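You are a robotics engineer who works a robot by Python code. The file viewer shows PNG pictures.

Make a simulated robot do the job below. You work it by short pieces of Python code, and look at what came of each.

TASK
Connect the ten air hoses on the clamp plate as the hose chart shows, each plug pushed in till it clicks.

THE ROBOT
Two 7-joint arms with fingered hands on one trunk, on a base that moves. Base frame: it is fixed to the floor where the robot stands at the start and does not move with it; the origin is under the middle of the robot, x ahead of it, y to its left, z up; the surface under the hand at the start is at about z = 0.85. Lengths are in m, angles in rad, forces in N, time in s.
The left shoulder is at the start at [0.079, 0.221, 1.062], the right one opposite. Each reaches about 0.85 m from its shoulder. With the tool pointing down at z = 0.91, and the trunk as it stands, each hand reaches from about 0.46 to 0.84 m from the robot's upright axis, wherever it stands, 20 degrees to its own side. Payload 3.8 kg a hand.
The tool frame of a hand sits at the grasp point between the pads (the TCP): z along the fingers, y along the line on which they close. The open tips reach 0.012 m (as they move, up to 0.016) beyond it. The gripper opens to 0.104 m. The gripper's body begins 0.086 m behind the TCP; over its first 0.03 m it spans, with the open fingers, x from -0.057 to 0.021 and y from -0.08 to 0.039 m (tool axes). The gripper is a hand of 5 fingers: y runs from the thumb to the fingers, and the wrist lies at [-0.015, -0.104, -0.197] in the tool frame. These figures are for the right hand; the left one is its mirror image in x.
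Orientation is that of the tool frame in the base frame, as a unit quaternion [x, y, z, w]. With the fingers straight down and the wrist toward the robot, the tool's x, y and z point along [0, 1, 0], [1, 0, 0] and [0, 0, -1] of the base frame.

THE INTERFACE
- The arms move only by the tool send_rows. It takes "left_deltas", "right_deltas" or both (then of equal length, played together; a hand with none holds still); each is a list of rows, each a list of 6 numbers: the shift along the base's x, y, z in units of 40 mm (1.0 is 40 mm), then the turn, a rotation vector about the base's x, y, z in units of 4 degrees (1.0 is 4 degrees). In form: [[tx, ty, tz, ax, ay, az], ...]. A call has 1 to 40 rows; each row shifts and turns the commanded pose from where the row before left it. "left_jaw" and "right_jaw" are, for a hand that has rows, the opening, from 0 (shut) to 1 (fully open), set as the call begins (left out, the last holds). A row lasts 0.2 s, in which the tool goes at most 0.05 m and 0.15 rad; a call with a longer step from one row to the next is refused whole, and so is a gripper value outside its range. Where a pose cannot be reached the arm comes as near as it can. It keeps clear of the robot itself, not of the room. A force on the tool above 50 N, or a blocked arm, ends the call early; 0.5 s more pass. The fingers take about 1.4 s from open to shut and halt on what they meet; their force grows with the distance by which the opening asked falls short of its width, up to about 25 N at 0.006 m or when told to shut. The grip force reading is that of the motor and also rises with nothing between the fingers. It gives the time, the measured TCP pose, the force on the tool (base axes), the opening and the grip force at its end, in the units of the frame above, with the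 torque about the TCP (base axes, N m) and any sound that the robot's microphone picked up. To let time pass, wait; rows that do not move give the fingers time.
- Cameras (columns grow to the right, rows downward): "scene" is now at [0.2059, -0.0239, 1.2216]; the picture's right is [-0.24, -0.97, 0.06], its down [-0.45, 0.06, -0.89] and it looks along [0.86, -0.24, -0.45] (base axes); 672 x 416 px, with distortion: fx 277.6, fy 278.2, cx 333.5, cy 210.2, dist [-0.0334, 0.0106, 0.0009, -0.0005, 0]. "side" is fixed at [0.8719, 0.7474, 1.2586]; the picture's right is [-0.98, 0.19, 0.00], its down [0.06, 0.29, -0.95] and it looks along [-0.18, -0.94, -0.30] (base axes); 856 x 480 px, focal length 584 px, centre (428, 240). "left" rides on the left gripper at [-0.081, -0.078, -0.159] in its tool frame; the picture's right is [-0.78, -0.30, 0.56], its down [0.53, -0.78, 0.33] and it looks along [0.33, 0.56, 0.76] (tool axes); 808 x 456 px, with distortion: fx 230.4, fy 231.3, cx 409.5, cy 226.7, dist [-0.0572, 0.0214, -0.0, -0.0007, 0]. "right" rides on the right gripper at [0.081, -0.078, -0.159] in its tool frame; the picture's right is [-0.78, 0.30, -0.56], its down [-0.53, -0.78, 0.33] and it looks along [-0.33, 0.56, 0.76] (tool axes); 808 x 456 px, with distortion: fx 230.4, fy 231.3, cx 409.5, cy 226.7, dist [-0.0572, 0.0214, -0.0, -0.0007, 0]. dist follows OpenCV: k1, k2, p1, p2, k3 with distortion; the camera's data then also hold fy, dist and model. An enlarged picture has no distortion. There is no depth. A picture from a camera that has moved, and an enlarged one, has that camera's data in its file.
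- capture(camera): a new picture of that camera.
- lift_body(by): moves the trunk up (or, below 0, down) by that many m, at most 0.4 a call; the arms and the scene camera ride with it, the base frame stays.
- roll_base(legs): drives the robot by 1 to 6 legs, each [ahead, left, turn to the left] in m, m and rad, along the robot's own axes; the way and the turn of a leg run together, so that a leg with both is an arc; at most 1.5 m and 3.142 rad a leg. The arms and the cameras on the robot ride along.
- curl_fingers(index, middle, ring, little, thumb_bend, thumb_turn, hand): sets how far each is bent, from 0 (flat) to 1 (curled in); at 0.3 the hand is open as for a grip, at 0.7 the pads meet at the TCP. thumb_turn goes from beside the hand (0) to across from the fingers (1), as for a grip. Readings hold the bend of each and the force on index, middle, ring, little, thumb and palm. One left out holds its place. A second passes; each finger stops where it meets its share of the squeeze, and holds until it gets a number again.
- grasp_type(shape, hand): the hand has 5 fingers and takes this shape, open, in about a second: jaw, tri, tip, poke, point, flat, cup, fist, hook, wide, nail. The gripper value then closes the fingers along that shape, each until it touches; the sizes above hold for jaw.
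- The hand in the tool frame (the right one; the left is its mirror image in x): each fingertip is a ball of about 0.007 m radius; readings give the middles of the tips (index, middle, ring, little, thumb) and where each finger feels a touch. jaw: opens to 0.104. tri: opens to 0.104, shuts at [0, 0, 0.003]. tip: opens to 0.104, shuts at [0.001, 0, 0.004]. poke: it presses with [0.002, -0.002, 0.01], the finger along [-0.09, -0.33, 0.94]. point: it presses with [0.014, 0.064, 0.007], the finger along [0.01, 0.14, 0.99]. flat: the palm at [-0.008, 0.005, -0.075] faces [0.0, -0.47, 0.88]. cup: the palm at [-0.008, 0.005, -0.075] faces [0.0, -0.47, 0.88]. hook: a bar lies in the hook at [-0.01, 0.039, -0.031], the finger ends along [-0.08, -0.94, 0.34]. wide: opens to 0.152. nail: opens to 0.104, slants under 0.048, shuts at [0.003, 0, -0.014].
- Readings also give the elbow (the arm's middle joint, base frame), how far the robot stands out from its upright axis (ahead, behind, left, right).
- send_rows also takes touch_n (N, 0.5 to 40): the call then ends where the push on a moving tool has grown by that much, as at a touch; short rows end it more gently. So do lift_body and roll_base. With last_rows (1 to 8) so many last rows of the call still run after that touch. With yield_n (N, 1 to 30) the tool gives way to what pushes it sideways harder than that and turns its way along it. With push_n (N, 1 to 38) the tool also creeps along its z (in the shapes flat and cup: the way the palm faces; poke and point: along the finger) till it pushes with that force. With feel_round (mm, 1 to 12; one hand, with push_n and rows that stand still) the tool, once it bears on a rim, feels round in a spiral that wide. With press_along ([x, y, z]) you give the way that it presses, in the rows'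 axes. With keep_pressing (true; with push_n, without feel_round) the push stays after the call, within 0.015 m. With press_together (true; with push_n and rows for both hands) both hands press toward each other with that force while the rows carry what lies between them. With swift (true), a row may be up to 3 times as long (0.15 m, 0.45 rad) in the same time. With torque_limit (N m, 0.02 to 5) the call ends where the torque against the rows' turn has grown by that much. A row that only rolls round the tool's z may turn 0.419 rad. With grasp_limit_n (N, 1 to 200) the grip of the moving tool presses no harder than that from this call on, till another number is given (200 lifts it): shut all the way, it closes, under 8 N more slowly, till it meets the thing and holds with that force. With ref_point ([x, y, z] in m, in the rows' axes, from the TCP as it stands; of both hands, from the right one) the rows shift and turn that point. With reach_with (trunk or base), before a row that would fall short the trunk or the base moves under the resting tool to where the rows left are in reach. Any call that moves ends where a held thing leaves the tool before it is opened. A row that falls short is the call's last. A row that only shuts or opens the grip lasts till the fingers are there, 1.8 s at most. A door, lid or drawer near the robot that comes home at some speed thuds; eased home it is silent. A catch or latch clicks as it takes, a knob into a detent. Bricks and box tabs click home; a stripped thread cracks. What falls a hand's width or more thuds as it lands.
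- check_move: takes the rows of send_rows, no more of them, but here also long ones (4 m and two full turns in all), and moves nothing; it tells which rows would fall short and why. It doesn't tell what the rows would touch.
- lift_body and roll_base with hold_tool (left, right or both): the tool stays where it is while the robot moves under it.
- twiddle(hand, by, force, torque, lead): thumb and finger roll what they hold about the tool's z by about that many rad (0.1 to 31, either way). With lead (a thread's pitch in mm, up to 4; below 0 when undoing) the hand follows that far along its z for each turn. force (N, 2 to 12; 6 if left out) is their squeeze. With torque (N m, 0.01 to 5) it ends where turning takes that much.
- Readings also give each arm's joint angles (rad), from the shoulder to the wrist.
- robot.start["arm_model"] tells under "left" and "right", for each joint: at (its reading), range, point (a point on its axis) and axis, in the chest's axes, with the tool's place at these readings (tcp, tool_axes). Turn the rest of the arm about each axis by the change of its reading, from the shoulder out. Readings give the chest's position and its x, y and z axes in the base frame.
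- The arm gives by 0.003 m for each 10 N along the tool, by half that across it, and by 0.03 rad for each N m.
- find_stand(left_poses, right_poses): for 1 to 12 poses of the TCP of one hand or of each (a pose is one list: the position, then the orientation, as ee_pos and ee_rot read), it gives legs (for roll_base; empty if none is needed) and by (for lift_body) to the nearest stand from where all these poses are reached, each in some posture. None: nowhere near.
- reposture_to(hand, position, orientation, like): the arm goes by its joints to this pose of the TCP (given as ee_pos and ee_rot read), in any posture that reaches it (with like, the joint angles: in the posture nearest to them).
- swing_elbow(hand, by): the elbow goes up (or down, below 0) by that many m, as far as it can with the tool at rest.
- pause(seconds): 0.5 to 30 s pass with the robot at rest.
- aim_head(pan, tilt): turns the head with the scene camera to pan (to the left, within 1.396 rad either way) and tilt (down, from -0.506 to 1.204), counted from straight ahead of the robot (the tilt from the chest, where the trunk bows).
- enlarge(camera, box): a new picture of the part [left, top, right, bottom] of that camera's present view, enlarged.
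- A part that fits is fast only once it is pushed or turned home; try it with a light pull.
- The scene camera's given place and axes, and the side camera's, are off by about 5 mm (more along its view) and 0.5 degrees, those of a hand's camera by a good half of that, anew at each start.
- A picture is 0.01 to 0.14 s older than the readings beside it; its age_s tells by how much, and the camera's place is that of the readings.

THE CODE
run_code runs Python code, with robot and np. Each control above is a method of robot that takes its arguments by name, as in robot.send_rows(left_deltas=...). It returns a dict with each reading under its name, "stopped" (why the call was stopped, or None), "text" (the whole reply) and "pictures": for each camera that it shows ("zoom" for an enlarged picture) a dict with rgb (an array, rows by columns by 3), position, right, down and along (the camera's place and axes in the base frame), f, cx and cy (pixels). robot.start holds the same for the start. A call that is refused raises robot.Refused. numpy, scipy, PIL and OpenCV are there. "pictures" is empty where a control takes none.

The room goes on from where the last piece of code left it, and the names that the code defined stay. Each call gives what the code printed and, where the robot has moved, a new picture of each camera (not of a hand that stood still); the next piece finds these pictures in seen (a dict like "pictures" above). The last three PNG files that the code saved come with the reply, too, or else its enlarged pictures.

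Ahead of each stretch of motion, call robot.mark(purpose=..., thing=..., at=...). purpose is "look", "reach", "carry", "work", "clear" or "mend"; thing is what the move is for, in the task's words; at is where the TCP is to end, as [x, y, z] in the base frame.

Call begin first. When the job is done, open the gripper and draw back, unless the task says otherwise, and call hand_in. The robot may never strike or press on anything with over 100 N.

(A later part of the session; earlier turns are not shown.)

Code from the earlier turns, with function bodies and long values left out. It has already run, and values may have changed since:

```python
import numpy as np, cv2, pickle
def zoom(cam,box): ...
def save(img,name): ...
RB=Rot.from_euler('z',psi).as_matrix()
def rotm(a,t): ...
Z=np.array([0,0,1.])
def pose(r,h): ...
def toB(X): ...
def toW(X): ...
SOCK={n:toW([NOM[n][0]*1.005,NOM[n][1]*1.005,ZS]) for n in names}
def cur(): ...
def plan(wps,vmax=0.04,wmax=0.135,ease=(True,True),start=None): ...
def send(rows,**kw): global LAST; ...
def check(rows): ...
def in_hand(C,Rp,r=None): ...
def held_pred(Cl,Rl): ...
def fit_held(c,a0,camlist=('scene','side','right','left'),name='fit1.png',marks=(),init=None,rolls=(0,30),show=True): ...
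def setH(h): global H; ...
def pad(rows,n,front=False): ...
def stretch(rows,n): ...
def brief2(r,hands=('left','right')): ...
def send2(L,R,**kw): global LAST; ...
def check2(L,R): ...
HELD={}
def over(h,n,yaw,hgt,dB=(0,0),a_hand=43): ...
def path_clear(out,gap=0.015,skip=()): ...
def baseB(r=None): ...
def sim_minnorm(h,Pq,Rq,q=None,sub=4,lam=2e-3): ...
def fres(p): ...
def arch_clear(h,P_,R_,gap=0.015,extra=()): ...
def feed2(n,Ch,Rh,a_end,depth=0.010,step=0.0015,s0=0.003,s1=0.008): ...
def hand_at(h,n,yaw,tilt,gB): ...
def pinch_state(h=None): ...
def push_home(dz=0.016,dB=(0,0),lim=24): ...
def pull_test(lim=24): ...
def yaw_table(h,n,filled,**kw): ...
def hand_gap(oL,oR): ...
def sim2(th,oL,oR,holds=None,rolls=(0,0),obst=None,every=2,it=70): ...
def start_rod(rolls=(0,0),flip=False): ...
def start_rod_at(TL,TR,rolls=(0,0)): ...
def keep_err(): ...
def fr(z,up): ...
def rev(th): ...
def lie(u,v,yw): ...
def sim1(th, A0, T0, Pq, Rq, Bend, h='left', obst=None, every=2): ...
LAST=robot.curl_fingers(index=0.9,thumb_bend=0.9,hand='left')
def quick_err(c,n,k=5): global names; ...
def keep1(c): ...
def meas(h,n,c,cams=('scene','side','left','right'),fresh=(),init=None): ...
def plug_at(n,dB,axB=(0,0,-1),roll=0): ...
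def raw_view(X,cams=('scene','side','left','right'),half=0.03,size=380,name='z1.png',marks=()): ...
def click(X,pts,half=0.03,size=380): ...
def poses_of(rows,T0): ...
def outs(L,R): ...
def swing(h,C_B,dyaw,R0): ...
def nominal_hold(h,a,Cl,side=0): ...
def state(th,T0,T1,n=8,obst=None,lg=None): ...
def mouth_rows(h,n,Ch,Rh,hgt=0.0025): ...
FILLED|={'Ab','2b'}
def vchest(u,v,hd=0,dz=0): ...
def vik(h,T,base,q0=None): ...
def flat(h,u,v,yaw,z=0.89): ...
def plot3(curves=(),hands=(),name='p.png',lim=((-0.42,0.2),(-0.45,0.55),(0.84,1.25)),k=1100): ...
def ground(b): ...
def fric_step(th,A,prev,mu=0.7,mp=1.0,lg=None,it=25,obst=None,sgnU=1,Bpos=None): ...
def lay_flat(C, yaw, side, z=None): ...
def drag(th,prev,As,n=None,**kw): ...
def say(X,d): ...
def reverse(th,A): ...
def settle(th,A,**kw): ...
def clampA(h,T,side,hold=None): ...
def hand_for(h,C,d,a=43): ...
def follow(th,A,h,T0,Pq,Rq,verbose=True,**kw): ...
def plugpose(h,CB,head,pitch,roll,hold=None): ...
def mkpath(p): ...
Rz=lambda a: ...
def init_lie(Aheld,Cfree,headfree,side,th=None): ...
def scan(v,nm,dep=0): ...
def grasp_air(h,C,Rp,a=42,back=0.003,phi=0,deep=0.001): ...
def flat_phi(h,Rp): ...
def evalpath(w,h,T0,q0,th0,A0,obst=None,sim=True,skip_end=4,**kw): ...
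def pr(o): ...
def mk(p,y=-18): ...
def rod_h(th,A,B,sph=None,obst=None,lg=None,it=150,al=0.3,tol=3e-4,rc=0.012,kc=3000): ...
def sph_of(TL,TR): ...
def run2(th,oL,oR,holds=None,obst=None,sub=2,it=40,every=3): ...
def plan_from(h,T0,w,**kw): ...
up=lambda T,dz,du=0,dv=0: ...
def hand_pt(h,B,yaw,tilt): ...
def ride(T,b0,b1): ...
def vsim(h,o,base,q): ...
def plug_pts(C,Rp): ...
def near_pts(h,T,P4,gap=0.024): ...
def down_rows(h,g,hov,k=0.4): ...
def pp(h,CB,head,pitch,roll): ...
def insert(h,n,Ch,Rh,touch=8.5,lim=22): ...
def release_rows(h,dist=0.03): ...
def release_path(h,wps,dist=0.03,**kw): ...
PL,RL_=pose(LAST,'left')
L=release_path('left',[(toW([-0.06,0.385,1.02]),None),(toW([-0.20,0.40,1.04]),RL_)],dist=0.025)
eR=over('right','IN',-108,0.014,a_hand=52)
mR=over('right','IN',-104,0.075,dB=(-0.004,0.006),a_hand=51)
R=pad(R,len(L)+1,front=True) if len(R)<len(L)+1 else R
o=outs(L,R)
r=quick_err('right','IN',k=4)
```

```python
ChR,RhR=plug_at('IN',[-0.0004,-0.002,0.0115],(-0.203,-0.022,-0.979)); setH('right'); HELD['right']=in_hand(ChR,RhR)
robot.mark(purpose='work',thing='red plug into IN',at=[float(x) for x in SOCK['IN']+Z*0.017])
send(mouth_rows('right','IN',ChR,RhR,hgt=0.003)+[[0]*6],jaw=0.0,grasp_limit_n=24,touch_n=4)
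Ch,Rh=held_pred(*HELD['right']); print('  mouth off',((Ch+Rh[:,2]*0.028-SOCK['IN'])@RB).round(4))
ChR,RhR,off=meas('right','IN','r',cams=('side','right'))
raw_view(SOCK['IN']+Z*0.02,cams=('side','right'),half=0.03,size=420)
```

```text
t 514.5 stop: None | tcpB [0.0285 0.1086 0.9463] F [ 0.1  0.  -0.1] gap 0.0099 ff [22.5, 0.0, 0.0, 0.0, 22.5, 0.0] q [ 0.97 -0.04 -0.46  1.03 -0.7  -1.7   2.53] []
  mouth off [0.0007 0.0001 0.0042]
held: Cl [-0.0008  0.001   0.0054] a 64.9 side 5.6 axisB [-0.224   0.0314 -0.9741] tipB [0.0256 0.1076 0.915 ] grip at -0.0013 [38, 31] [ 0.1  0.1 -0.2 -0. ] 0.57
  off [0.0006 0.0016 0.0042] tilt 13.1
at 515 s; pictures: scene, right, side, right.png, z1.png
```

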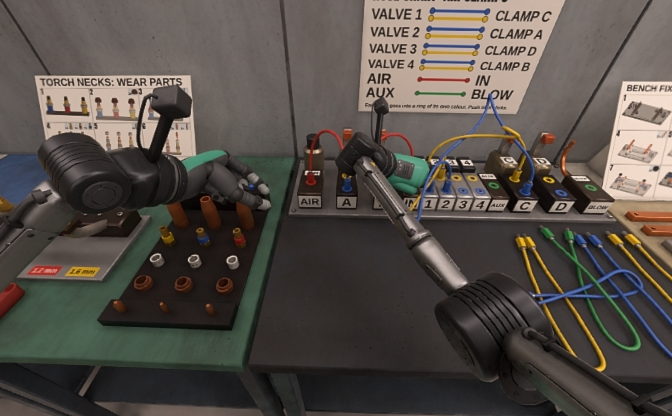

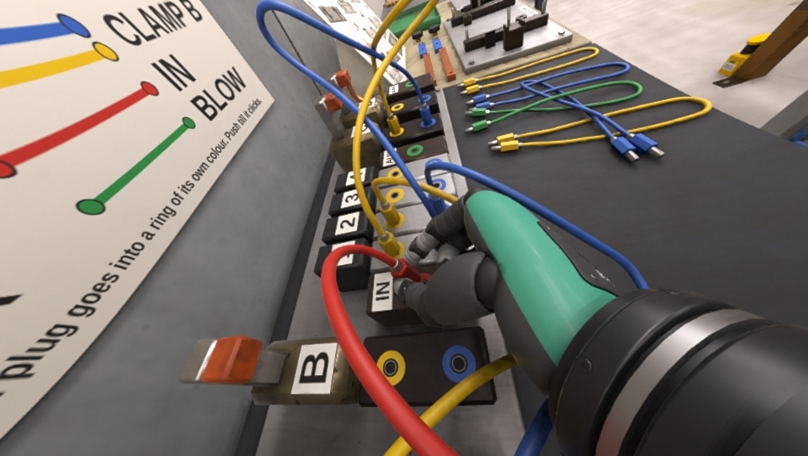

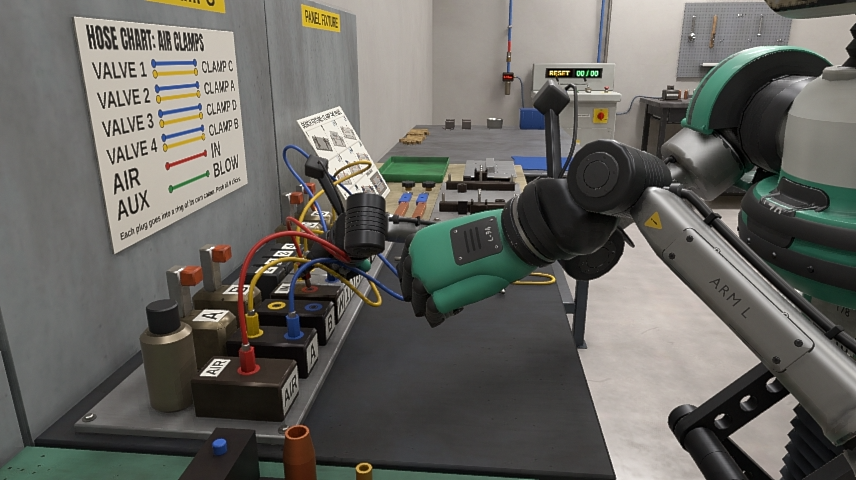

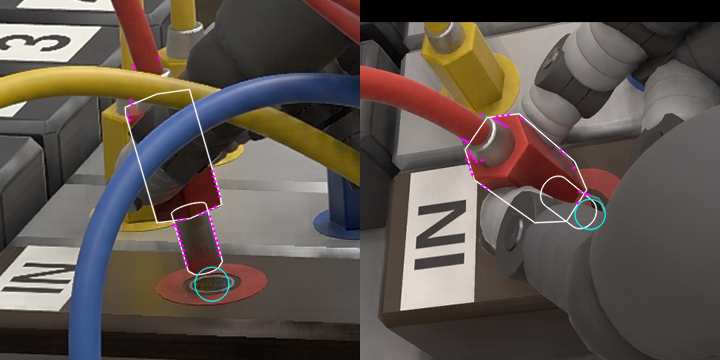

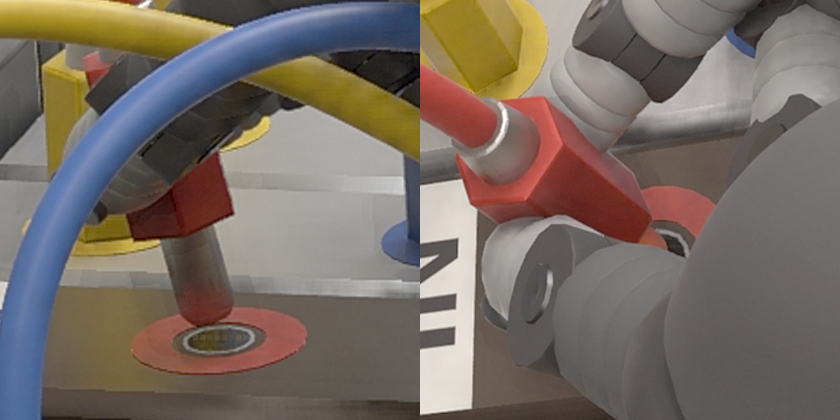

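```python
ChR,RhR=plug_at('IN',[0.0012,0.001,0.0042],(-0.224,0.01,-0.974)); setH('right'); HELD['right']=in_hand(ChR,RhR)
rows,Ps=feed2('IN',ChR,RhR,51); r=send(rows+[[0]*6]*2,touch_n=8.5,jaw=0.0,grasp_limit_n=22); pinch_state()
print('planned end',toB(Ps[-1]))
raw_view(SOCK['IN']+Z*0.02,cams=('side','right'),half=0.03,size=420)
```

```text
hand tilt 52.0 -> 51.0 [(0.0059, 'plug1b', 'mid2'), (0.0049, 'plug1b', 'mid2'), (0.0057, 'plug1b', 'mid2'), (0.0071, 'plug1b', 'mid2')] seated [(0.0053, 'plug1b', 'idx1')]
t 517.1 stop: None | tcpB [0.0215 0.1062 0.9334] F [ 1.9 -2.2  3.3] gap 0.0103 ff [22.5, 0.0, 0.0, 0.0, 20.7, 0.0] q [ 0.95 -0.02 -0.49  1.06 -0.67 -1.71  2.54] []
   right pinch: tips dx 0.0009 dy 0.0224 dz 0.0003 force 22.5 20.7
planned end [0.0208 0.1079 0.9329]
at 517 s; pictures: scene, right, side, z1.png
```

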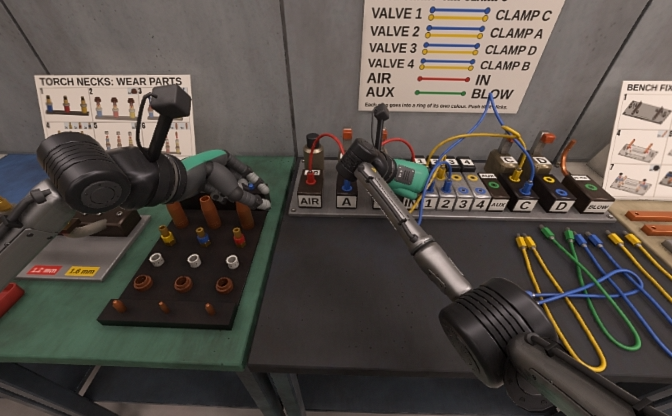

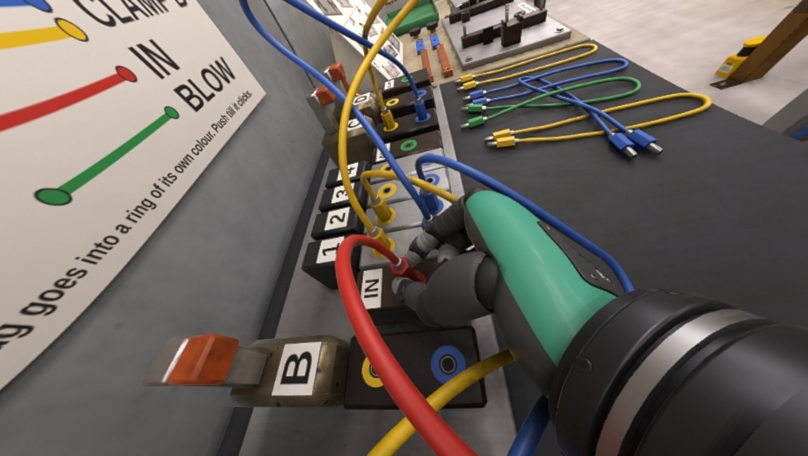

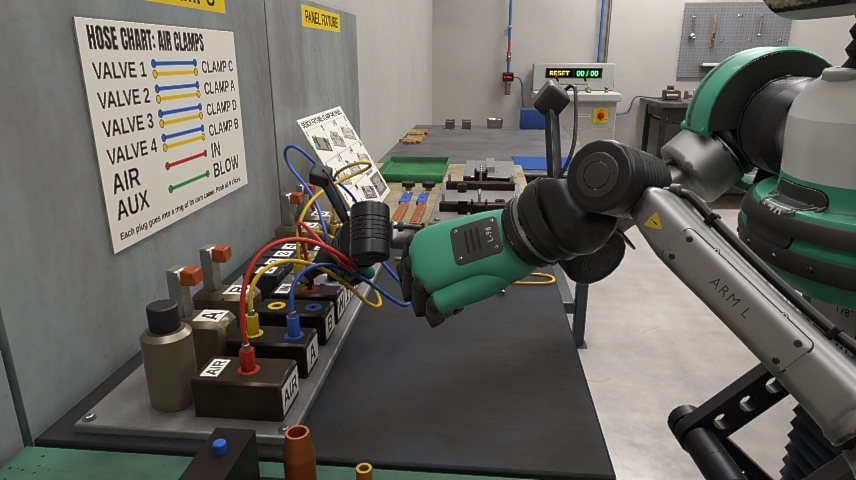

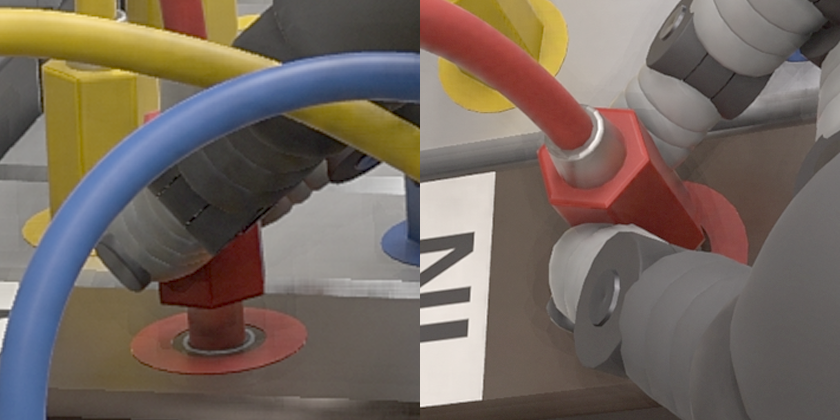

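```python
print(LAST['t'],LAST['stopped']); brief2(LAST); pinch_state('right'); print(sorted(FILLED))
raw_view(SOCK['IN']+Z*0.02,cams=('side','right'),half=0.03,size=420)
```

```text
517.1 None
t 517.1 stop: None []
   L [-0.2018  0.4007  1.0424] F [ 0.1 -0.3  0.4] gap 0.0243 ff [0.1, 0.1, 0.0, 0.0, 0.0, 0.2] q [ 0.66  0.84 -0.44  2.26  0.89 -1.22  1.36] elb [-0.55  0.71  1.01]
   R [0.0215 0.1062 0.9334] F [ 1.9 -2.2  3.3] gap 0.0103 ff [22.5, 0.0, 0.0, 0.0, 20.7, 0.0] q [ 0.95 -0.02 -0.49  1.06 -0.67 -1.71  2.54] elb [-0.39  0.09  1.  ]
   right pinch: tips dx 0.0009 dy 0.0224 dz 0.0003 force 22.5 20.7
['1b', '1y', '2b', '2y', 'AIR', 'Ab', 'Ay', 'Cb', 'Cy']
at 517 s; pictures: z1.png
```

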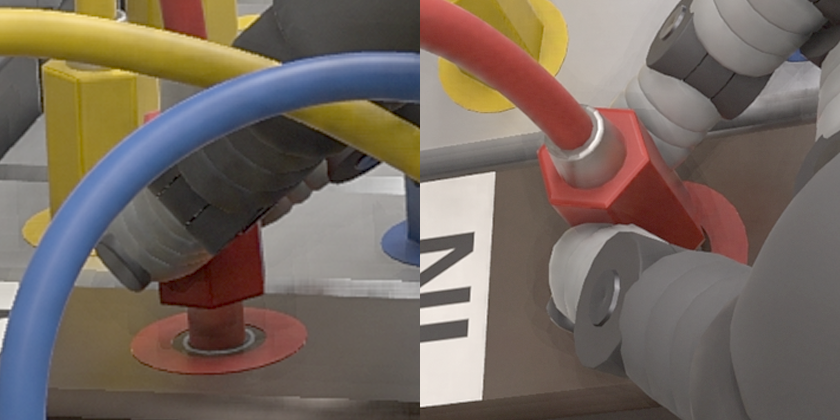

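```python
setH('right'); ok=push_home(dz=0.016,lim=22); print('snap',ok)
if ok: pull_test(lim=22)
raw_view(SOCK['IN']+Z*0.02,cams=('side','right'),half=0.03,size=420)
```

```text
t 519.1 stop: None | tcpB [0.0201 0.1075 0.9252] F [ 0.5 -2.9 13.3] gap 0.0107 ff [23.7, 0.1, 0.0, 0.0, 22.0, 0.0] q [ 0.93 -0.02 -0.49  1.04 -0.68 -1.69  2.56] ['heard: snap']
   right pinch: tips dx -0.0010 dy 0.0240 dz -0.0002 force 23.7 22.0
snap True
t 520.4 stop: None | tcpB [0.0224 0.1065 0.9278] F [-1.4  0.7 -6.6] gap 0.0105 ff [20.6, 0.1, 0.0, 0.0, 21.3, 0.0] q [ 0.94 -0.02 -0.48  1.05 -0.68 -1.7   2.54] []
  pull [-1.4  0.7 -6.6] rise 0.0026
at 520 s; pictures: scene, right, side, z1.png
```

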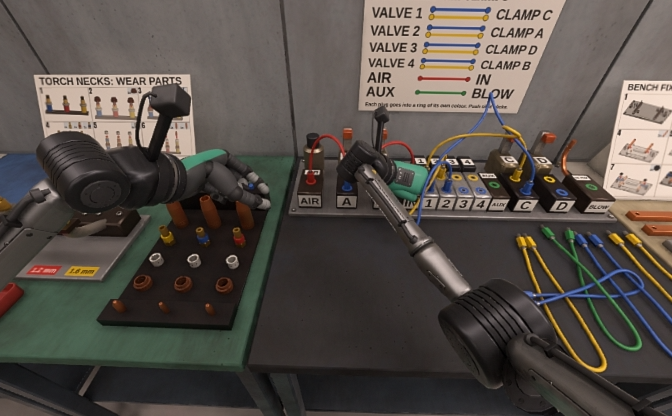

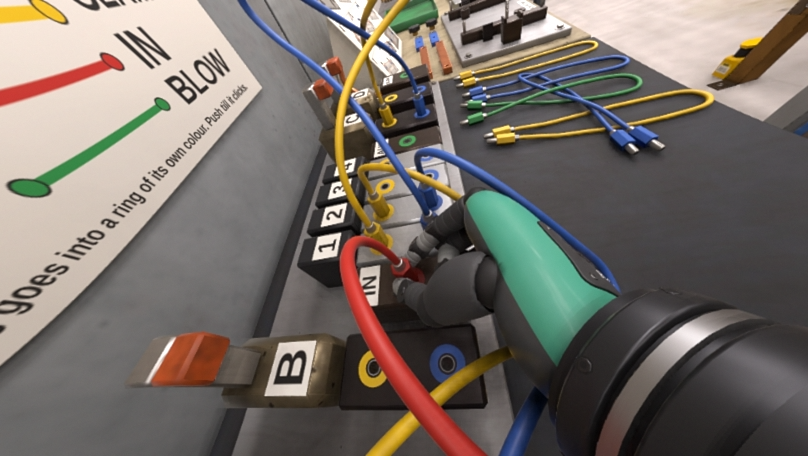

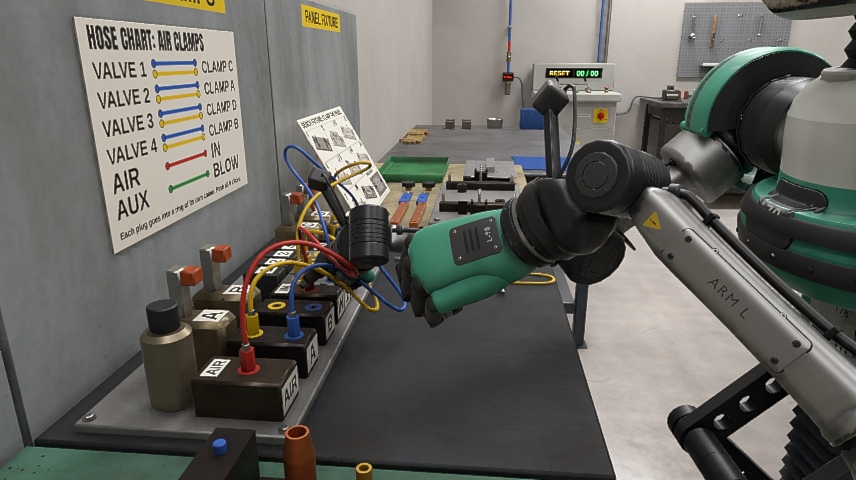

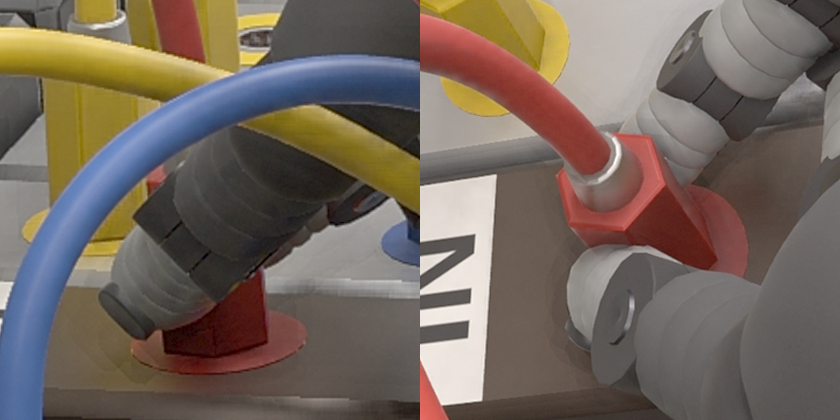

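```python
FILLED.add('IN')
for n,fl in (('3y',FILLED),('3b',FILLED|{'3y'}),('AUX',FILLED|{'3y','3b'}),('AUX',FILLED|{'3y','3b','4b','4y'})):
    setH('left'); yaw_table('left',n,fl,tilts=(44,50))
for n,fl in (('Dy',FILLED),('Db',FILLED|{'Dy'}),('BLOW',FILLED|{'Dy','Db'}),('4y',FILLED|{'3y','3b'}),('4b',FILLED|{'3y','3b'}),('4y',FILLED|{'3y','3b','4b','AUX'}),('4b',FILLED|{'3y','3b','AUX'})):
    setH('right'); yaw_table('right',n,fl)
for n,fl in (('Bb',FILLED),('By',FILLED|{'Bb'})):
    setH('left'); yaw_table('left',n,fl)
q0L=np.array([0.8,0.58,-1.21,2.02,-0.15,-1.0,-0.5]); q0R=np.array([0.52,0.56,-0.57,1.75,0.74,-0.7,-1.09])
for b in [(-0.68,-0.19,-5),(-0.68,-0.22,-5),(-0.68,-0.25,0),(-0.68,-0.19,-10)]:
    print(b)
    for nm,h,T,q0 in (('pickL','left',flat('left',-0.105,-0.352,0,0.857),q0L),('pickR','right',flat('right',-0.105,-0.393,0,0.857),q0R),('3y','left',hand_at('left','3y',-112,50,[0,0,0.016]),np.array([0.95,-0.02,-0.49,1.06,-0.67,-1.71,2.54])),('3b','left',hand_at('left','3b',-108,50,[0,0,0.016]),np.array([0.95,-0.02,-0.49,1.06,-0.67,-1.71,2.54])),('Dy','right',hand_at('right','Dy',-15,44,[0,0,0.016]),np.array([1.03,0.27,-0.69,1.14,0.81,-0.85,0.9]))):
        q,e,mg,el=vik(h,T,b,q0); print('   ',nm,q.round(2),round(e,4),el.round(2))
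```

```text
l 3y [] 20:-12 10:-8 0:-10 -10:-13 -20:-10 -30:-12 -40:-13 -50:-14 -60:-12 -70:-14 -80:-11 -90:-3 -100:1 -110:1 -120:1 -130:1
l 3b ['3y'] 20:-11 10:-8 0:-10 -10:-13 -20:-10 -30:-12 -40:-13 -50:-13 -60:-7 -70:-7 -80:-5 -90:-0 -100:4 -110:7 -120:7 -130:7
l AUX ['3b', '3y'] 20:-6 10:-13 0:-8 -10:-1 -20:-6 -30:-17 -40:-7 -50:1 -60:1 -70:3 -80:7 -90:7 -100:7 -110:7 -120:5 -130:4
l AUX ['3b', '3y', '4b', '4y'] 20:-13 10:-15 0:-11 -10:-11 -20:-10 -30:-17 -40:-15 -50:-15 -60:-13 -70:-11 -80:-12 -90:-8 -100:-1 -110:5 -120:5 -130:4
r Dy [] 20:-25 10:-22 0:-16 -10:-12 -20:-4 -30:6 -40:7 -50:7 -60:7 -70:7 -80:7 -90:7 -100:7 -110:7 -120:7 -130:7
r Db ['Dy'] 20:0 10:7 0:7 -10:7 -20:7 -30:7 -40:7 -50:7 -60:7 -70:7 -80:7 -90:7 -100:7 -110:7 -120:7 -130:7
r BLOW ['Db', 'Dy'] 20:-4 10:1 0:6 -10:7 -20:7 -30:7 -40:7 -50:7 -60:7 -70:7 -80:7 -90:7 -100:7 -110:7 -120:7 -130:7
r 4y ['3b', '3y'] 20:-1 10:5 0:5 -10:4 -20:7 -30:7 -40:7 -50:7 -60:7 -70:5 -80:1 -90:-3 -100:-5 -110:-6 -120:-7 -130:-10
r 4b ['3b', '3y'] 20:7 10:7 0:7 -10:4 -20:7 -30:7 -40:7 -50:7 -60:7 -70:5 -80:1 -90:-3 -100:-5 -110:-6 -120:-6 -130:-5
r 4y ['3b', '3y', '4b', 'AUX'] 20:-1 10:3 0:5 -10:4 -20:-2 -30:-9 -40:-8 -50:-10 -60:-11 -70:-11 -80:-6 -90:-8 -100:-9 -110:-10 -120:-11 -130:-10
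r 4b ['3b', '3y', 'AUX'] 20:-10 10:-11 0:-11 -10:-8 -20:-8 -30:-5 -40:0 -50:1 -60:4 -70:5 -80:1 -90:-3 -100:-5 -110:-6 -120:-6 -130:-5
l Bb [] 20:2 10:7 0:5 -10:-7 -20:-2 -30:7 -40:7 -50:7 -60:7 -70:7 -80:7 -90:7 -100:7 -110:7 -120:7 -130:7
l By ['Bb'] 20:-2 10:-3 0:-0 -10:-7 -20:-2 -30:5 -40:3 -50:5 -60:7 -70:1 -80:-6 -90:-8 -100:-9 -110:-10 -120:-11 -130:-7
(-0.68, -0.19, -5)
    pickL [ 0.99  0.22 -1.21  1.49  0.4  -0.76 -0.47] 0.0 [-0.39  0.05  1.  ]
    pickR [ 0.62  0.82 -0.65  1.71  1.37 -0.73 -1.59] 0.0 [-0.55 -0.62  1.  ]
    3y [ 1.21 -0.13 -0.52  0.54 -0.64 -1.62  2.68] 0.0 [-0.36 -0.04  1.06]
    3b [ 0.84 -0.08 -0.39  1.16 -0.85 -1.74  2.42] 0.0 [-0.41 -0.02  0.98]
    Dy [ 1.19  0.25 -0.9   0.91  1.   -0.7   0.86] 0.0 [-0.4  -0.48  1.05]
(-0.68, -0.22, -5)
    pickL [ 0.96  0.31 -1.18  1.58  0.43 -0.76 -0.51] 0.0 [-0.39  0.05  0.99]
    pickR [ 0.66  0.79 -0.72  1.73  1.28 -0.71 -1.48] 0.0 [-0.54 -0.64  1.  ]
    3y [ 1.13 -0.07 -0.44  0.69 -0.7  -1.62  2.6 ] 0.0 [-0.36 -0.05  1.04]
    3b [ 0.8  -0.05 -0.34  1.23 -0.86 -1.7   2.37] 0.0 [-0.42 -0.04  0.97]
    Dy [ 1.21  0.2  -0.94  0.89  0.95 -0.68  0.93] 0.0 [-0.39 -0.5   1.06]
(-0.68, -0.25, 0)
    pickL [ 0.98  0.29 -1.2   1.56  0.51 -0.72 -0.6 ] 0.0 [-0.41  0.03  0.99]
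    pickR [ 0.59  0.86 -0.69  1.82  1.16 -0.66 -1.32] 0.0 [-0.52 -0.67  1.  ]
    3y [ 1.23 -0.12 -0.55  0.51 -0.59 -1.53  2.65] 0.0 [-0.37 -0.07  1.07]
    3b [ 0.86 -0.04 -0.41  1.16 -0.78 -1.66  2.39] 0.0 [-0.42 -0.05  0.98]
    Dy [ 1.15  0.28 -0.9   1.02  0.82 -0.72  1.08] 0.0 [-0.38 -0.53  1.04]
(-0.68, -0.19, -10)
    pickL [ 0.94  0.33 -1.15  1.58  0.36 -0.8  -0.44] 0.0 [-0.37  0.05  0.99]
    pickR [ 0.72  0.7  -0.74  1.62  1.37 -0.77 -1.63] 0.0 [-0.55 -0.61  0.99]
    3y [ 1.05 -0.05 -0.33  0.8  -0.8  -1.68  2.57] 0.0 [-0.36 -0.04  1.02]
    3b [ 0.76 -0.06 -0.27  1.29 -0.93 -1.73  2.36] 0.0 [-0.41 -0.03  0.96]
    Dy [ 1.27  0.09 -0.95  0.71  1.1  -0.66  0.73] 0.0 [-0.4  -0.46  1.07]
at 520 s; pictures: none, as the robot has not moved
```

```python
b0=baseB(); b1=(-0.675,-0.20,-8)
tL=flat('left',-0.22,-0.20,-8,1.02); tR=flat('right',-0.23,-0.40,-8,1.03)
cL,cR=ride(tL,b1,b0),ride(tR,b1,b0); print(toB(cL[0]),toB(cR[0]))
PR,RR_=pose(LAST,'right')
R=release_path('right',[(toW([-0.055,0.105,1.02]),rotm(Z,np.radians(8))@RR_),(toW([-0.15,0.09,1.09]),None),cR],dist=0.028)
setH('left'); L=plan([cL])[0]; L=stretch(L,len(R)); o=outs(L,R); path_clear(o,gap=0.024,skip=('IN',)); print(hand_gap(*o),len(R))
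for h,oo in zip(('left','right'),o):
    setH(h); Q=sim_minnorm(h,oo[1],oo[2]); print(h,'q6',Q[:,5].min().round(2),Q[:,5].max().round(2),'q4',Q[:,3].max().round(2),'q2',Q[:,1].min().round(2),Q[-1].round(2))
check2(L,R)
```

```text
[-0.2409  0.3673  1.0226] [-0.2068  0.1699  1.0326]
left [(0.086, 'nozz', 'lit2')]
right [(0.002, 'plug1b', 'idx1')]
0.104 29
left q6 -1.22 -0.98 q4 2.42 q2 0.85 [ 1.01  1.01 -0.91  2.42  0.92 -0.98 -0.51]
right q6 -2.01 -1.71 q4 2.38 q2 -0.4 [ 1.2  -0.4   0.27  2.37 -1.43 -2.01  3.  ]
29 rows: ["right hand would fall short: row 11, 12, 13, 14, 15, 16, 17, 18, 19, 20, 21, 22, 23, 24, 25, 26, 27, 28, 29 (row 11: the arm would meet the robot's body; short by 0.011 m and 0.122 rad; another posture of the arm reaches the last pose; with reach_with the robot looks for a place from which the rows are in reach)"]
at 520 s; pictures: scene, side
```

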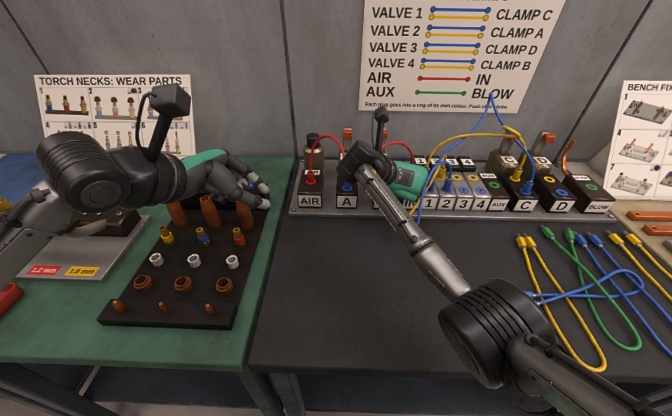

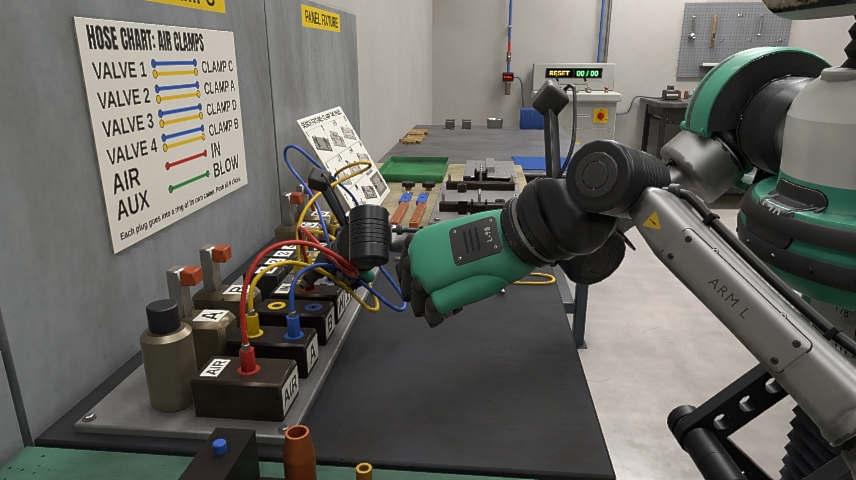

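```python
tR=flat('right',-0.23,-0.46,-8,1.04); cR=ride(tR,b1,b0)
R=release_path('right',[(toW([-0.05,0.105,1.02]),rotm(Z,np.radians(8))@RR_),hand_pt('right',[-0.13,0.09,1.095],-45,48),cR],dist=0.028)
setH('left'); L=plan([cL])[0]; L=stretch(L,len(R)); o=outs(L,R); path_clear(o,gap=0.024,skip=('IN',)); print(hand_gap(*o),len(R))
for h,oo in zip(('left','right'),o):
    setH(h); Q=sim_minnorm(h,oo[1],oo[2]); print(h,'q6',Q[:,5].min().round(2),Q[:,5].max().round(2),'q4',Q[:,3].max().round(2),'q2',Q[:,1].min().round(2),Q[-1].round(2))
print([(toB(P_).round(2).tolist(),arch_clear('right',P_,R_,0.024)[:2]) for P_,R_ in list(zip(o[1][1],o[1][2]))[::3]])
check2(L,R)
```

```text
left [(0.0858, 'nozz', 'lit2')]
right [(0.002, 'plug1b', 'idx1')]
0.111 34
left q6 -1.22 -0.98 q4 2.42 q2 0.85 [ 1.01  1.01 -0.91  2.42  0.92 -0.98 -0.51]
right q6 -1.94 -0.87 q4 2.38 q2 -0.02 [ 0.3   1.22 -0.03  2.31  1.47 -0.93 -1.11]
[([0.02, 0.11, 0.93], (-0.015, 'Ab')), ([-0.01, 0.11, 0.96], (-0.022, 'Ab')), ([-0.06, 0.1, 1.03], (-0.005, 'Ab')), ([-0.1, 0.09, 1.08], (0.033, 'Ab')), ([-0.13, 0.09, 1.1], (0.047, 'Ab')), ([-0.14, 0.09, 1.1], (0.045, 'Ab')), ([-0.15, 0.09, 1.09], (0.046, 'Ab')), ([-0.16, 0.09, 1.09], (0.048, 'Ab')), ([-0.17, 0.1, 1.08], (0.038, 'Ab')), ([-0.18, 0.1, 1.07], (0.028, 'Ab')), ([-0.19, 0.11, 1.05], (0.028, 'Ab')), ([-0.19, 0.11, 1.04], (0.036, 'Ab'))]
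34 rows: ['every row is in reach']
at 520 s; pictures: scene, side
```

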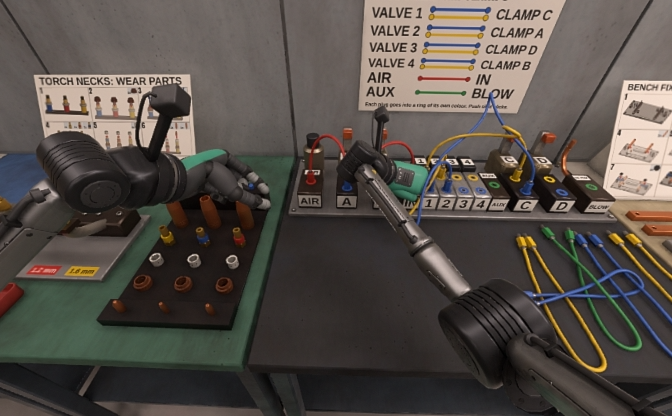

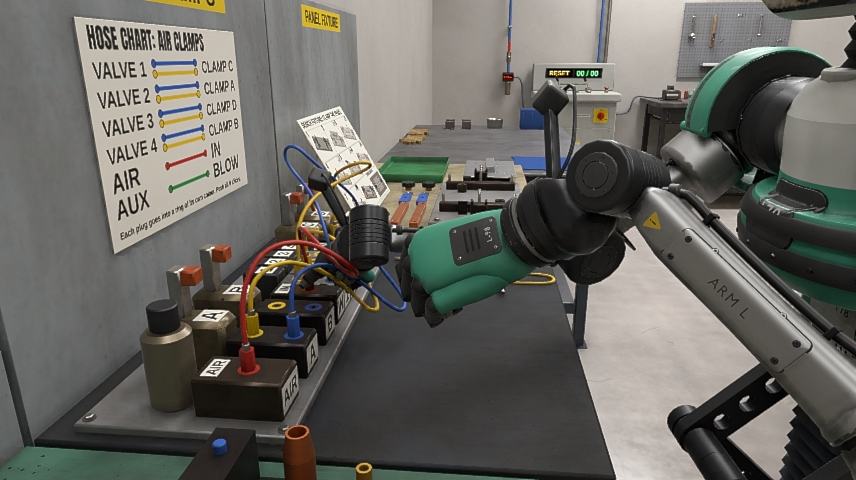

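```python
robot.mark(purpose='clear',thing='red hose at IN',at=[float(x) for x in cR[0]])
R1=release_path('right',[(toW([-0.05,0.105,1.02]),rotm(Z,np.radians(8))@RR_),hand_pt('right',[-0.12,0.09,1.095],-60,48)],dist=0.028)
setH('right'); send(R1,jaw=0.22)
```

```text
t 525.5 stop: stopped in row 12 (right hand): the force on the tool passed its limit at 54 N (the readings are from after the stop); the commanded pose is now the measured one | tcpB [-0.0727  0.113   1.0513] F [11.8  7.6 -7.1] gap 0.0234 ff [0.1, 0.0, 0.0, 0.0, 0.0, 0.0] q [ 0.66  0.26 -0.4   2.04 -0.38 -1.78  1.9 ] []
at 526 s; hardest force stop 54 N; pictures: scene, right, left, side
```

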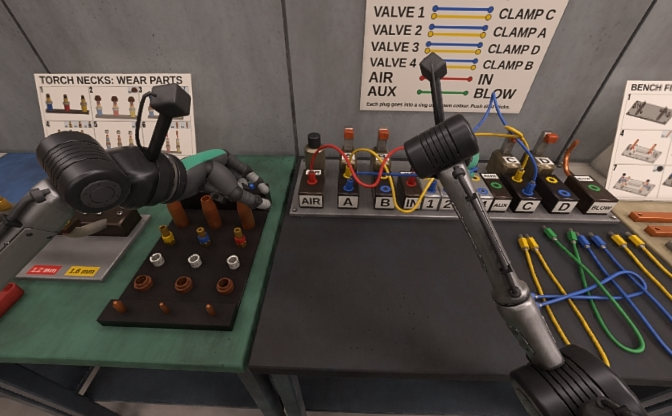

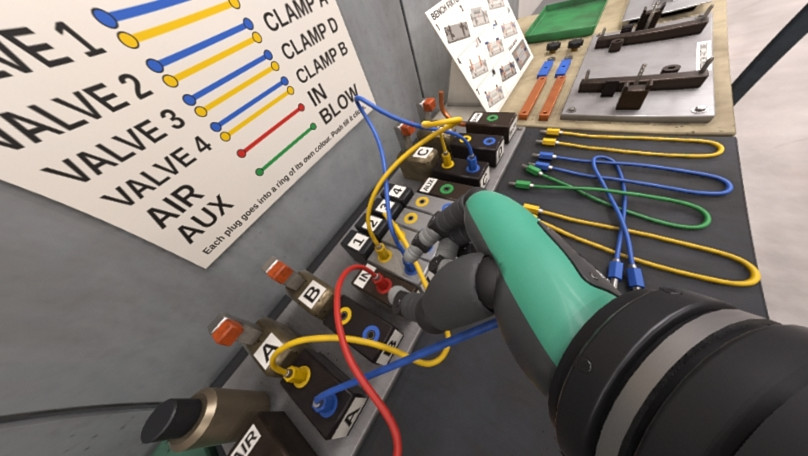

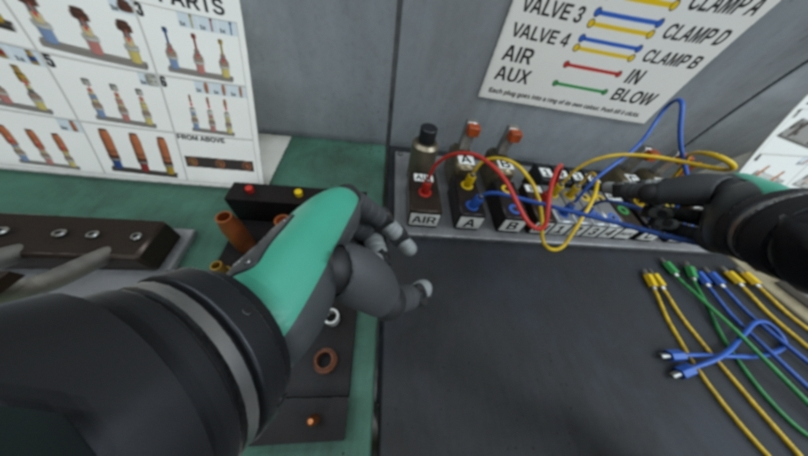

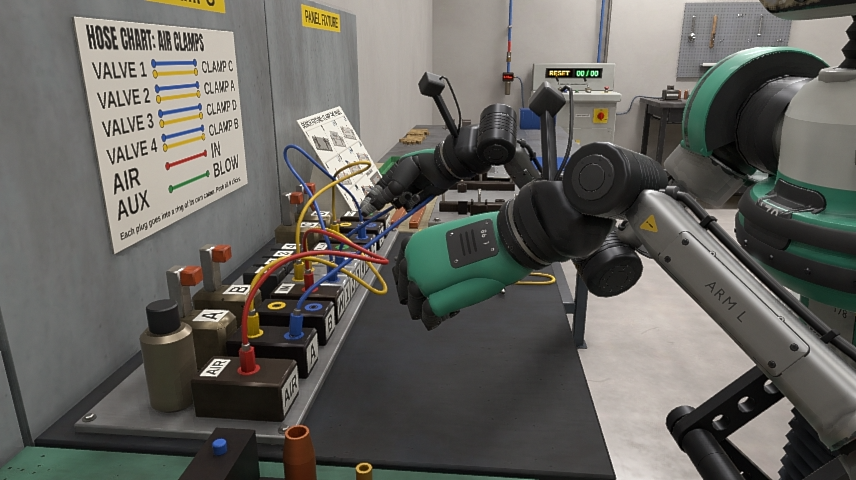

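```python
print(LAST['text'])
save(zoom('side',[270,90,530,330])['rgb'],'a.png'); save(zoom('left',[480,130,808,300])['rgb'],'b.png'); save(zoom('scene',[330,110,530,240])['rgb'],'c.png')
```

```text
t: 525.5
left_ee_pos: [0.7649, 0.2259, 1.0405]
left_ee_rot: [0.658, 0.653, -0.275, 0.255]
left_wrist_force: [-0.3, 0.4, -0.5]
left_ft_torque: [-0.02, 0.0, 0.02]
left_finger_gap: 0.0243
left_grip_force: 0.1
left_shape: tip
left_bend: [0.59, 0.93, 0.95, 0.96, 0.6, 1.0]
left_finger forces: [0.0, 0.1, 0.1, 0.0, 0.0, 0.0]
left_fingertips: [[0.0005, 0.0201, 0.0042], [0.008, -0.0042, -0.0474], [0.0249, -0.0071, -0.0548], [0.0368, -0.0086, -0.0613], [0.0004, -0.0205, 0.0029]]
left_joint angles: [0.667, 0.845, -0.442, 2.257, 0.888, -1.22, 1.365]
left_elbow: [0.5177, 0.6218, 1.0144]
right_ee_pos: [0.8029, -0.0893, 1.0513]
right_ee_rot: [0.9, -0.017, 0.436, -0.007]
right_wrist_force: [13.5, 4.0, -7.1]
right_ft_torque: [-0.04, -0.5, -0.45]
right_finger_gap: 0.0234
right_grip_force: 0.1
right_shape: tip
right_bend: [0.61, 0.93, 0.95, 0.96, 0.61, 1.0]
right_finger forces: [0.1, 0.0, 0.0, 0.0, 0.0, 0.0]
right_fingertips: [[0.0001, 0.0196, 0.0039], [-0.0084, -0.0028, -0.0471], [-0.0248, -0.0072, -0.0558], [-0.0359, -0.0086, -0.0626], [0.0002, -0.0203, 0.003]]
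right_joint angles: [0.656, 0.265, -0.398, 2.042, -0.379, -1.775, 1.901]
right_elbow: [0.415, -0.0888, 0.9432]
right joints allow a turn about the tool's z of: [0.873, -2.094]
trunk travel left (down, up): [-0.25, 0.207]
robot x, y, heading: [0.2646, 0.2327, -0.194]
stands out: [0.61, 0.323, 0.51, 0.35]
chest position: [0.2691, 0.2338, 1.1781]
chest axes: [[0.9741, -0.1941, -0.1157], [0.1953, 0.9807, -0.0009], [0.1137, -0.0217, 0.9933]]
head pan, tilt: [-0.052, 0.599]
stops so far: 1, the hardest at 54 N
stopped in row 12 (right hand): the force on the tool passed its limit at 54 N (the readings are from after the stop); the commanded pose is now the measured one
at 526 s; pictures: a.png, b.png, c.png
```

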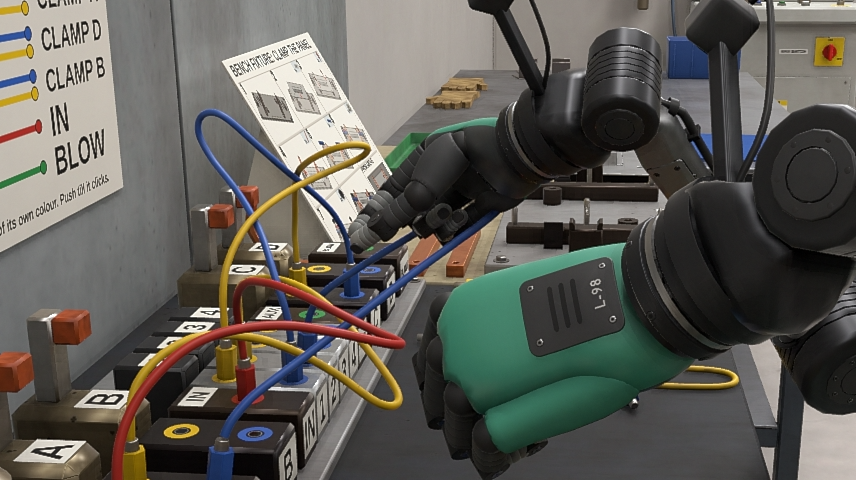

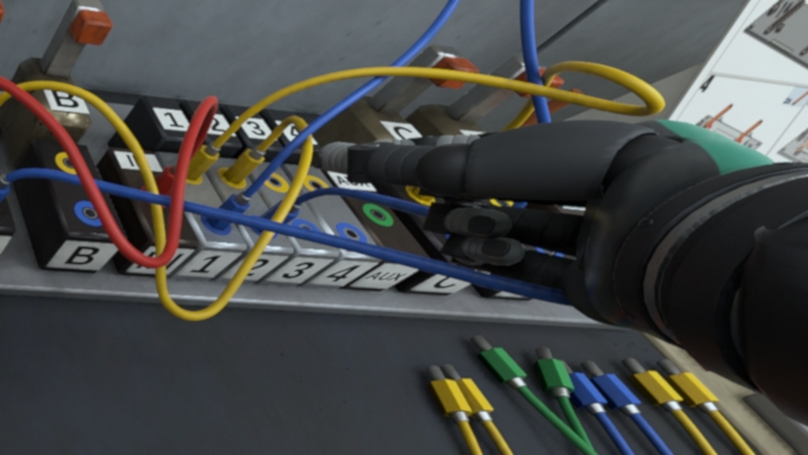

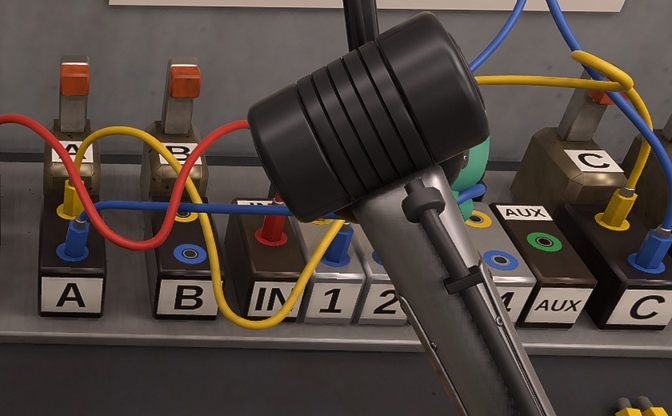

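```python
setH('right'); P_,R_=cur(); T1=(P_+RB@np.array([0.07,0.022,0.005]),R_)
rows=plan([T1],vmax=0.02)[0]; c=check(rows)
robot.mark(purpose='mend',thing='blue hose of valve 2 caught on the right hand',at=[float(x) for x in T1[0]])
send(rows+[[0]*6])
save(zoom('side',[270,90,530,330])['rgb'],'a.png'); save(zoom('left',[480,130,808,300])['rgb'],'b.png'); save(zoom('scene',[330,110,530,240])['rgb'],'c.png')
```

```text
6 rows: every row is in reach
right fingertips at the last pose, as now bent (base frame): [[0.874, -0.108, 1.056], [0.829, -0.086, 1.081], [0.813, -0.082, 1.074], [0.8, -0.08, 1.07], [0.874, -0.069, 1.057]]
t 527.5 stop: None | tcpB [-0.0082  0.1334  1.0575] F [1.3 0.1 0.2] gap 0.0234 ff [0.1, 0.0, 0.0, 0.0, 0.0, 0.1] q [ 0.86  0.23 -0.46  1.74 -0.31 -1.69  1.95] []
at 528 s; pictures: scene, right, side, a.png, b.png, c.png
```

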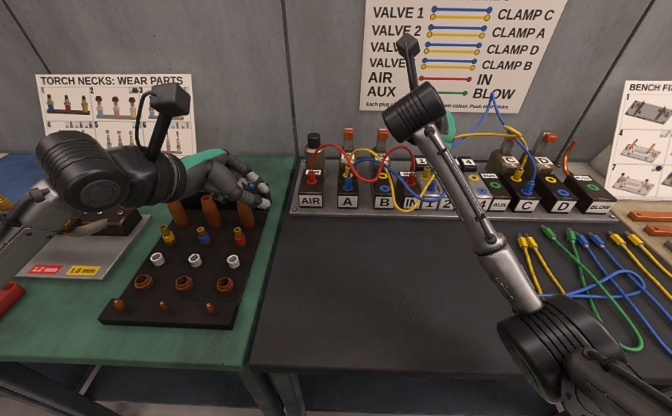

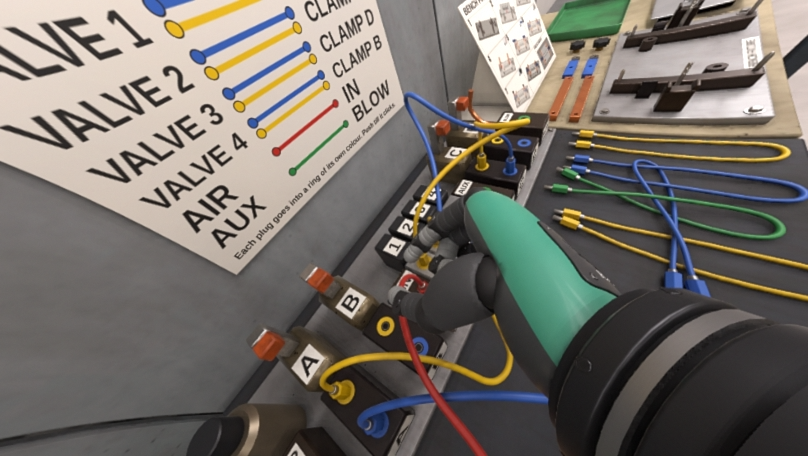

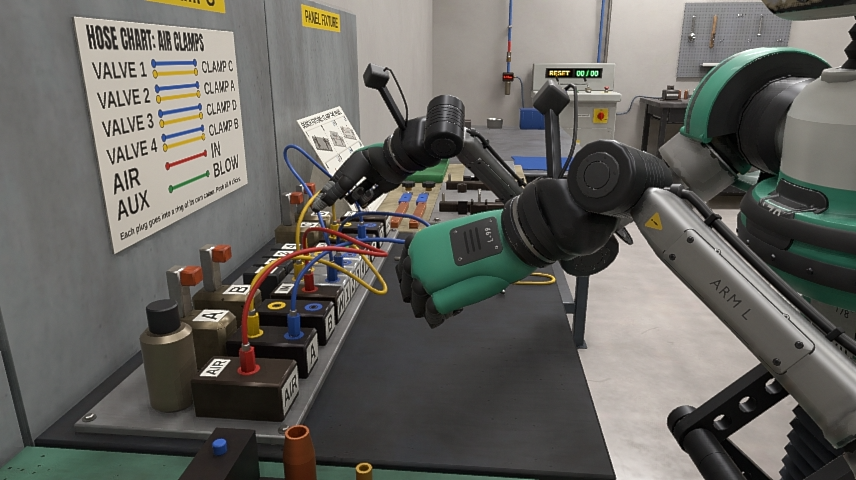

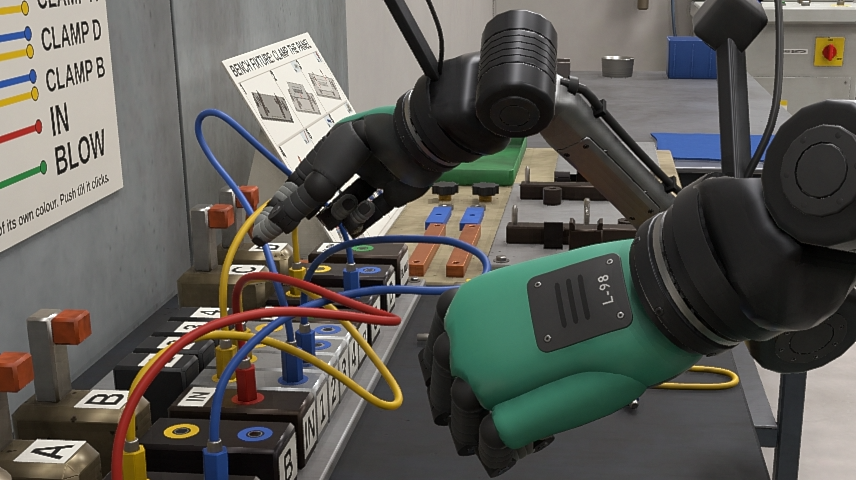

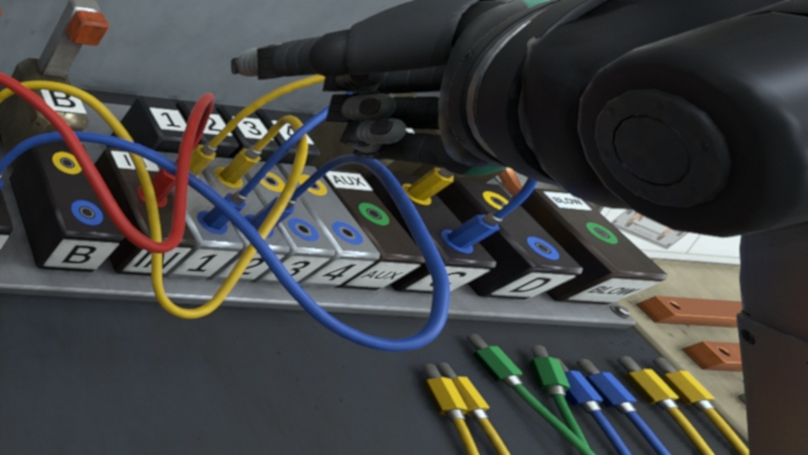

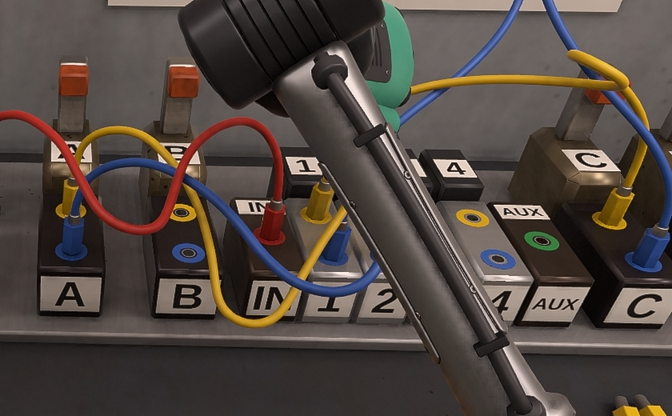

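```python
tR=flat('right',-0.245,-0.46,-8,1.07); cR=ride(tR,b1,b0); setH('right'); P_,R_=cur()
R=plan([hand_pt('right',[-0.025,0.13,1.105],-78,54),hand_pt('right',[-0.13,0.11,1.125],-40,50),cR])[0]
setH('left'); L=plan([cL])[0]; L=stretch(L,len(R)); o=outs(L,R); print(hand_gap(*o),len(R))
for h,oo in zip(('left','right'),o):
    setH(h); Q=sim_minnorm(h,oo[1],oo[2]); print(h,'q6',Q[:,5].min().round(2),Q[:,5].max().round(2),'q4',Q[:,3].max().round(2),'q2',Q[:,1].min().round(2),Q[-1].round(2))
print([(toB(P_).round(2).tolist(),arch_clear('right',P_,R_,0.024)[:2]) for P_,R_ in list(zip(o[1][1],o[1][2]))[::3]])
ok=check2(L,R)
```

```text
0.168 28
left q6 -1.21 -0.98 q4 2.42 q2 0.85 [ 1.01  1.   -0.91  2.42  0.92 -0.98 -0.52]
right q6 -1.79 -1.06 q4 2.37 q2 0.22 [ 0.31  1.11  0.1   2.35  1.47 -1.11 -1.09]
[([-0.01, 0.13, 1.07], (0.024, 'Ab')), ([-0.06, 0.12, 1.12], (0.071, 'Ab')), ([-0.13, 0.11, 1.13], (0.07, 'Ab')), ([-0.14, 0.11, 1.13], (0.066, 'Ab')), ([-0.16, 0.11, 1.12], (0.063, 'Ab')), ([-0.17, 0.11, 1.11], (0.063, 'Ab')), ([-0.18, 0.11, 1.11], (0.061, 'Ab')), ([-0.19, 0.11, 1.09], (0.054, 'Ab')), ([-0.2, 0.11, 1.08], (0.052, 'Ab')), ([-0.21, 0.11, 1.07], (0.055, 'Ab'))]
28 rows: ['every row is in reach']
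at 528 s; pictures: scene, side
```

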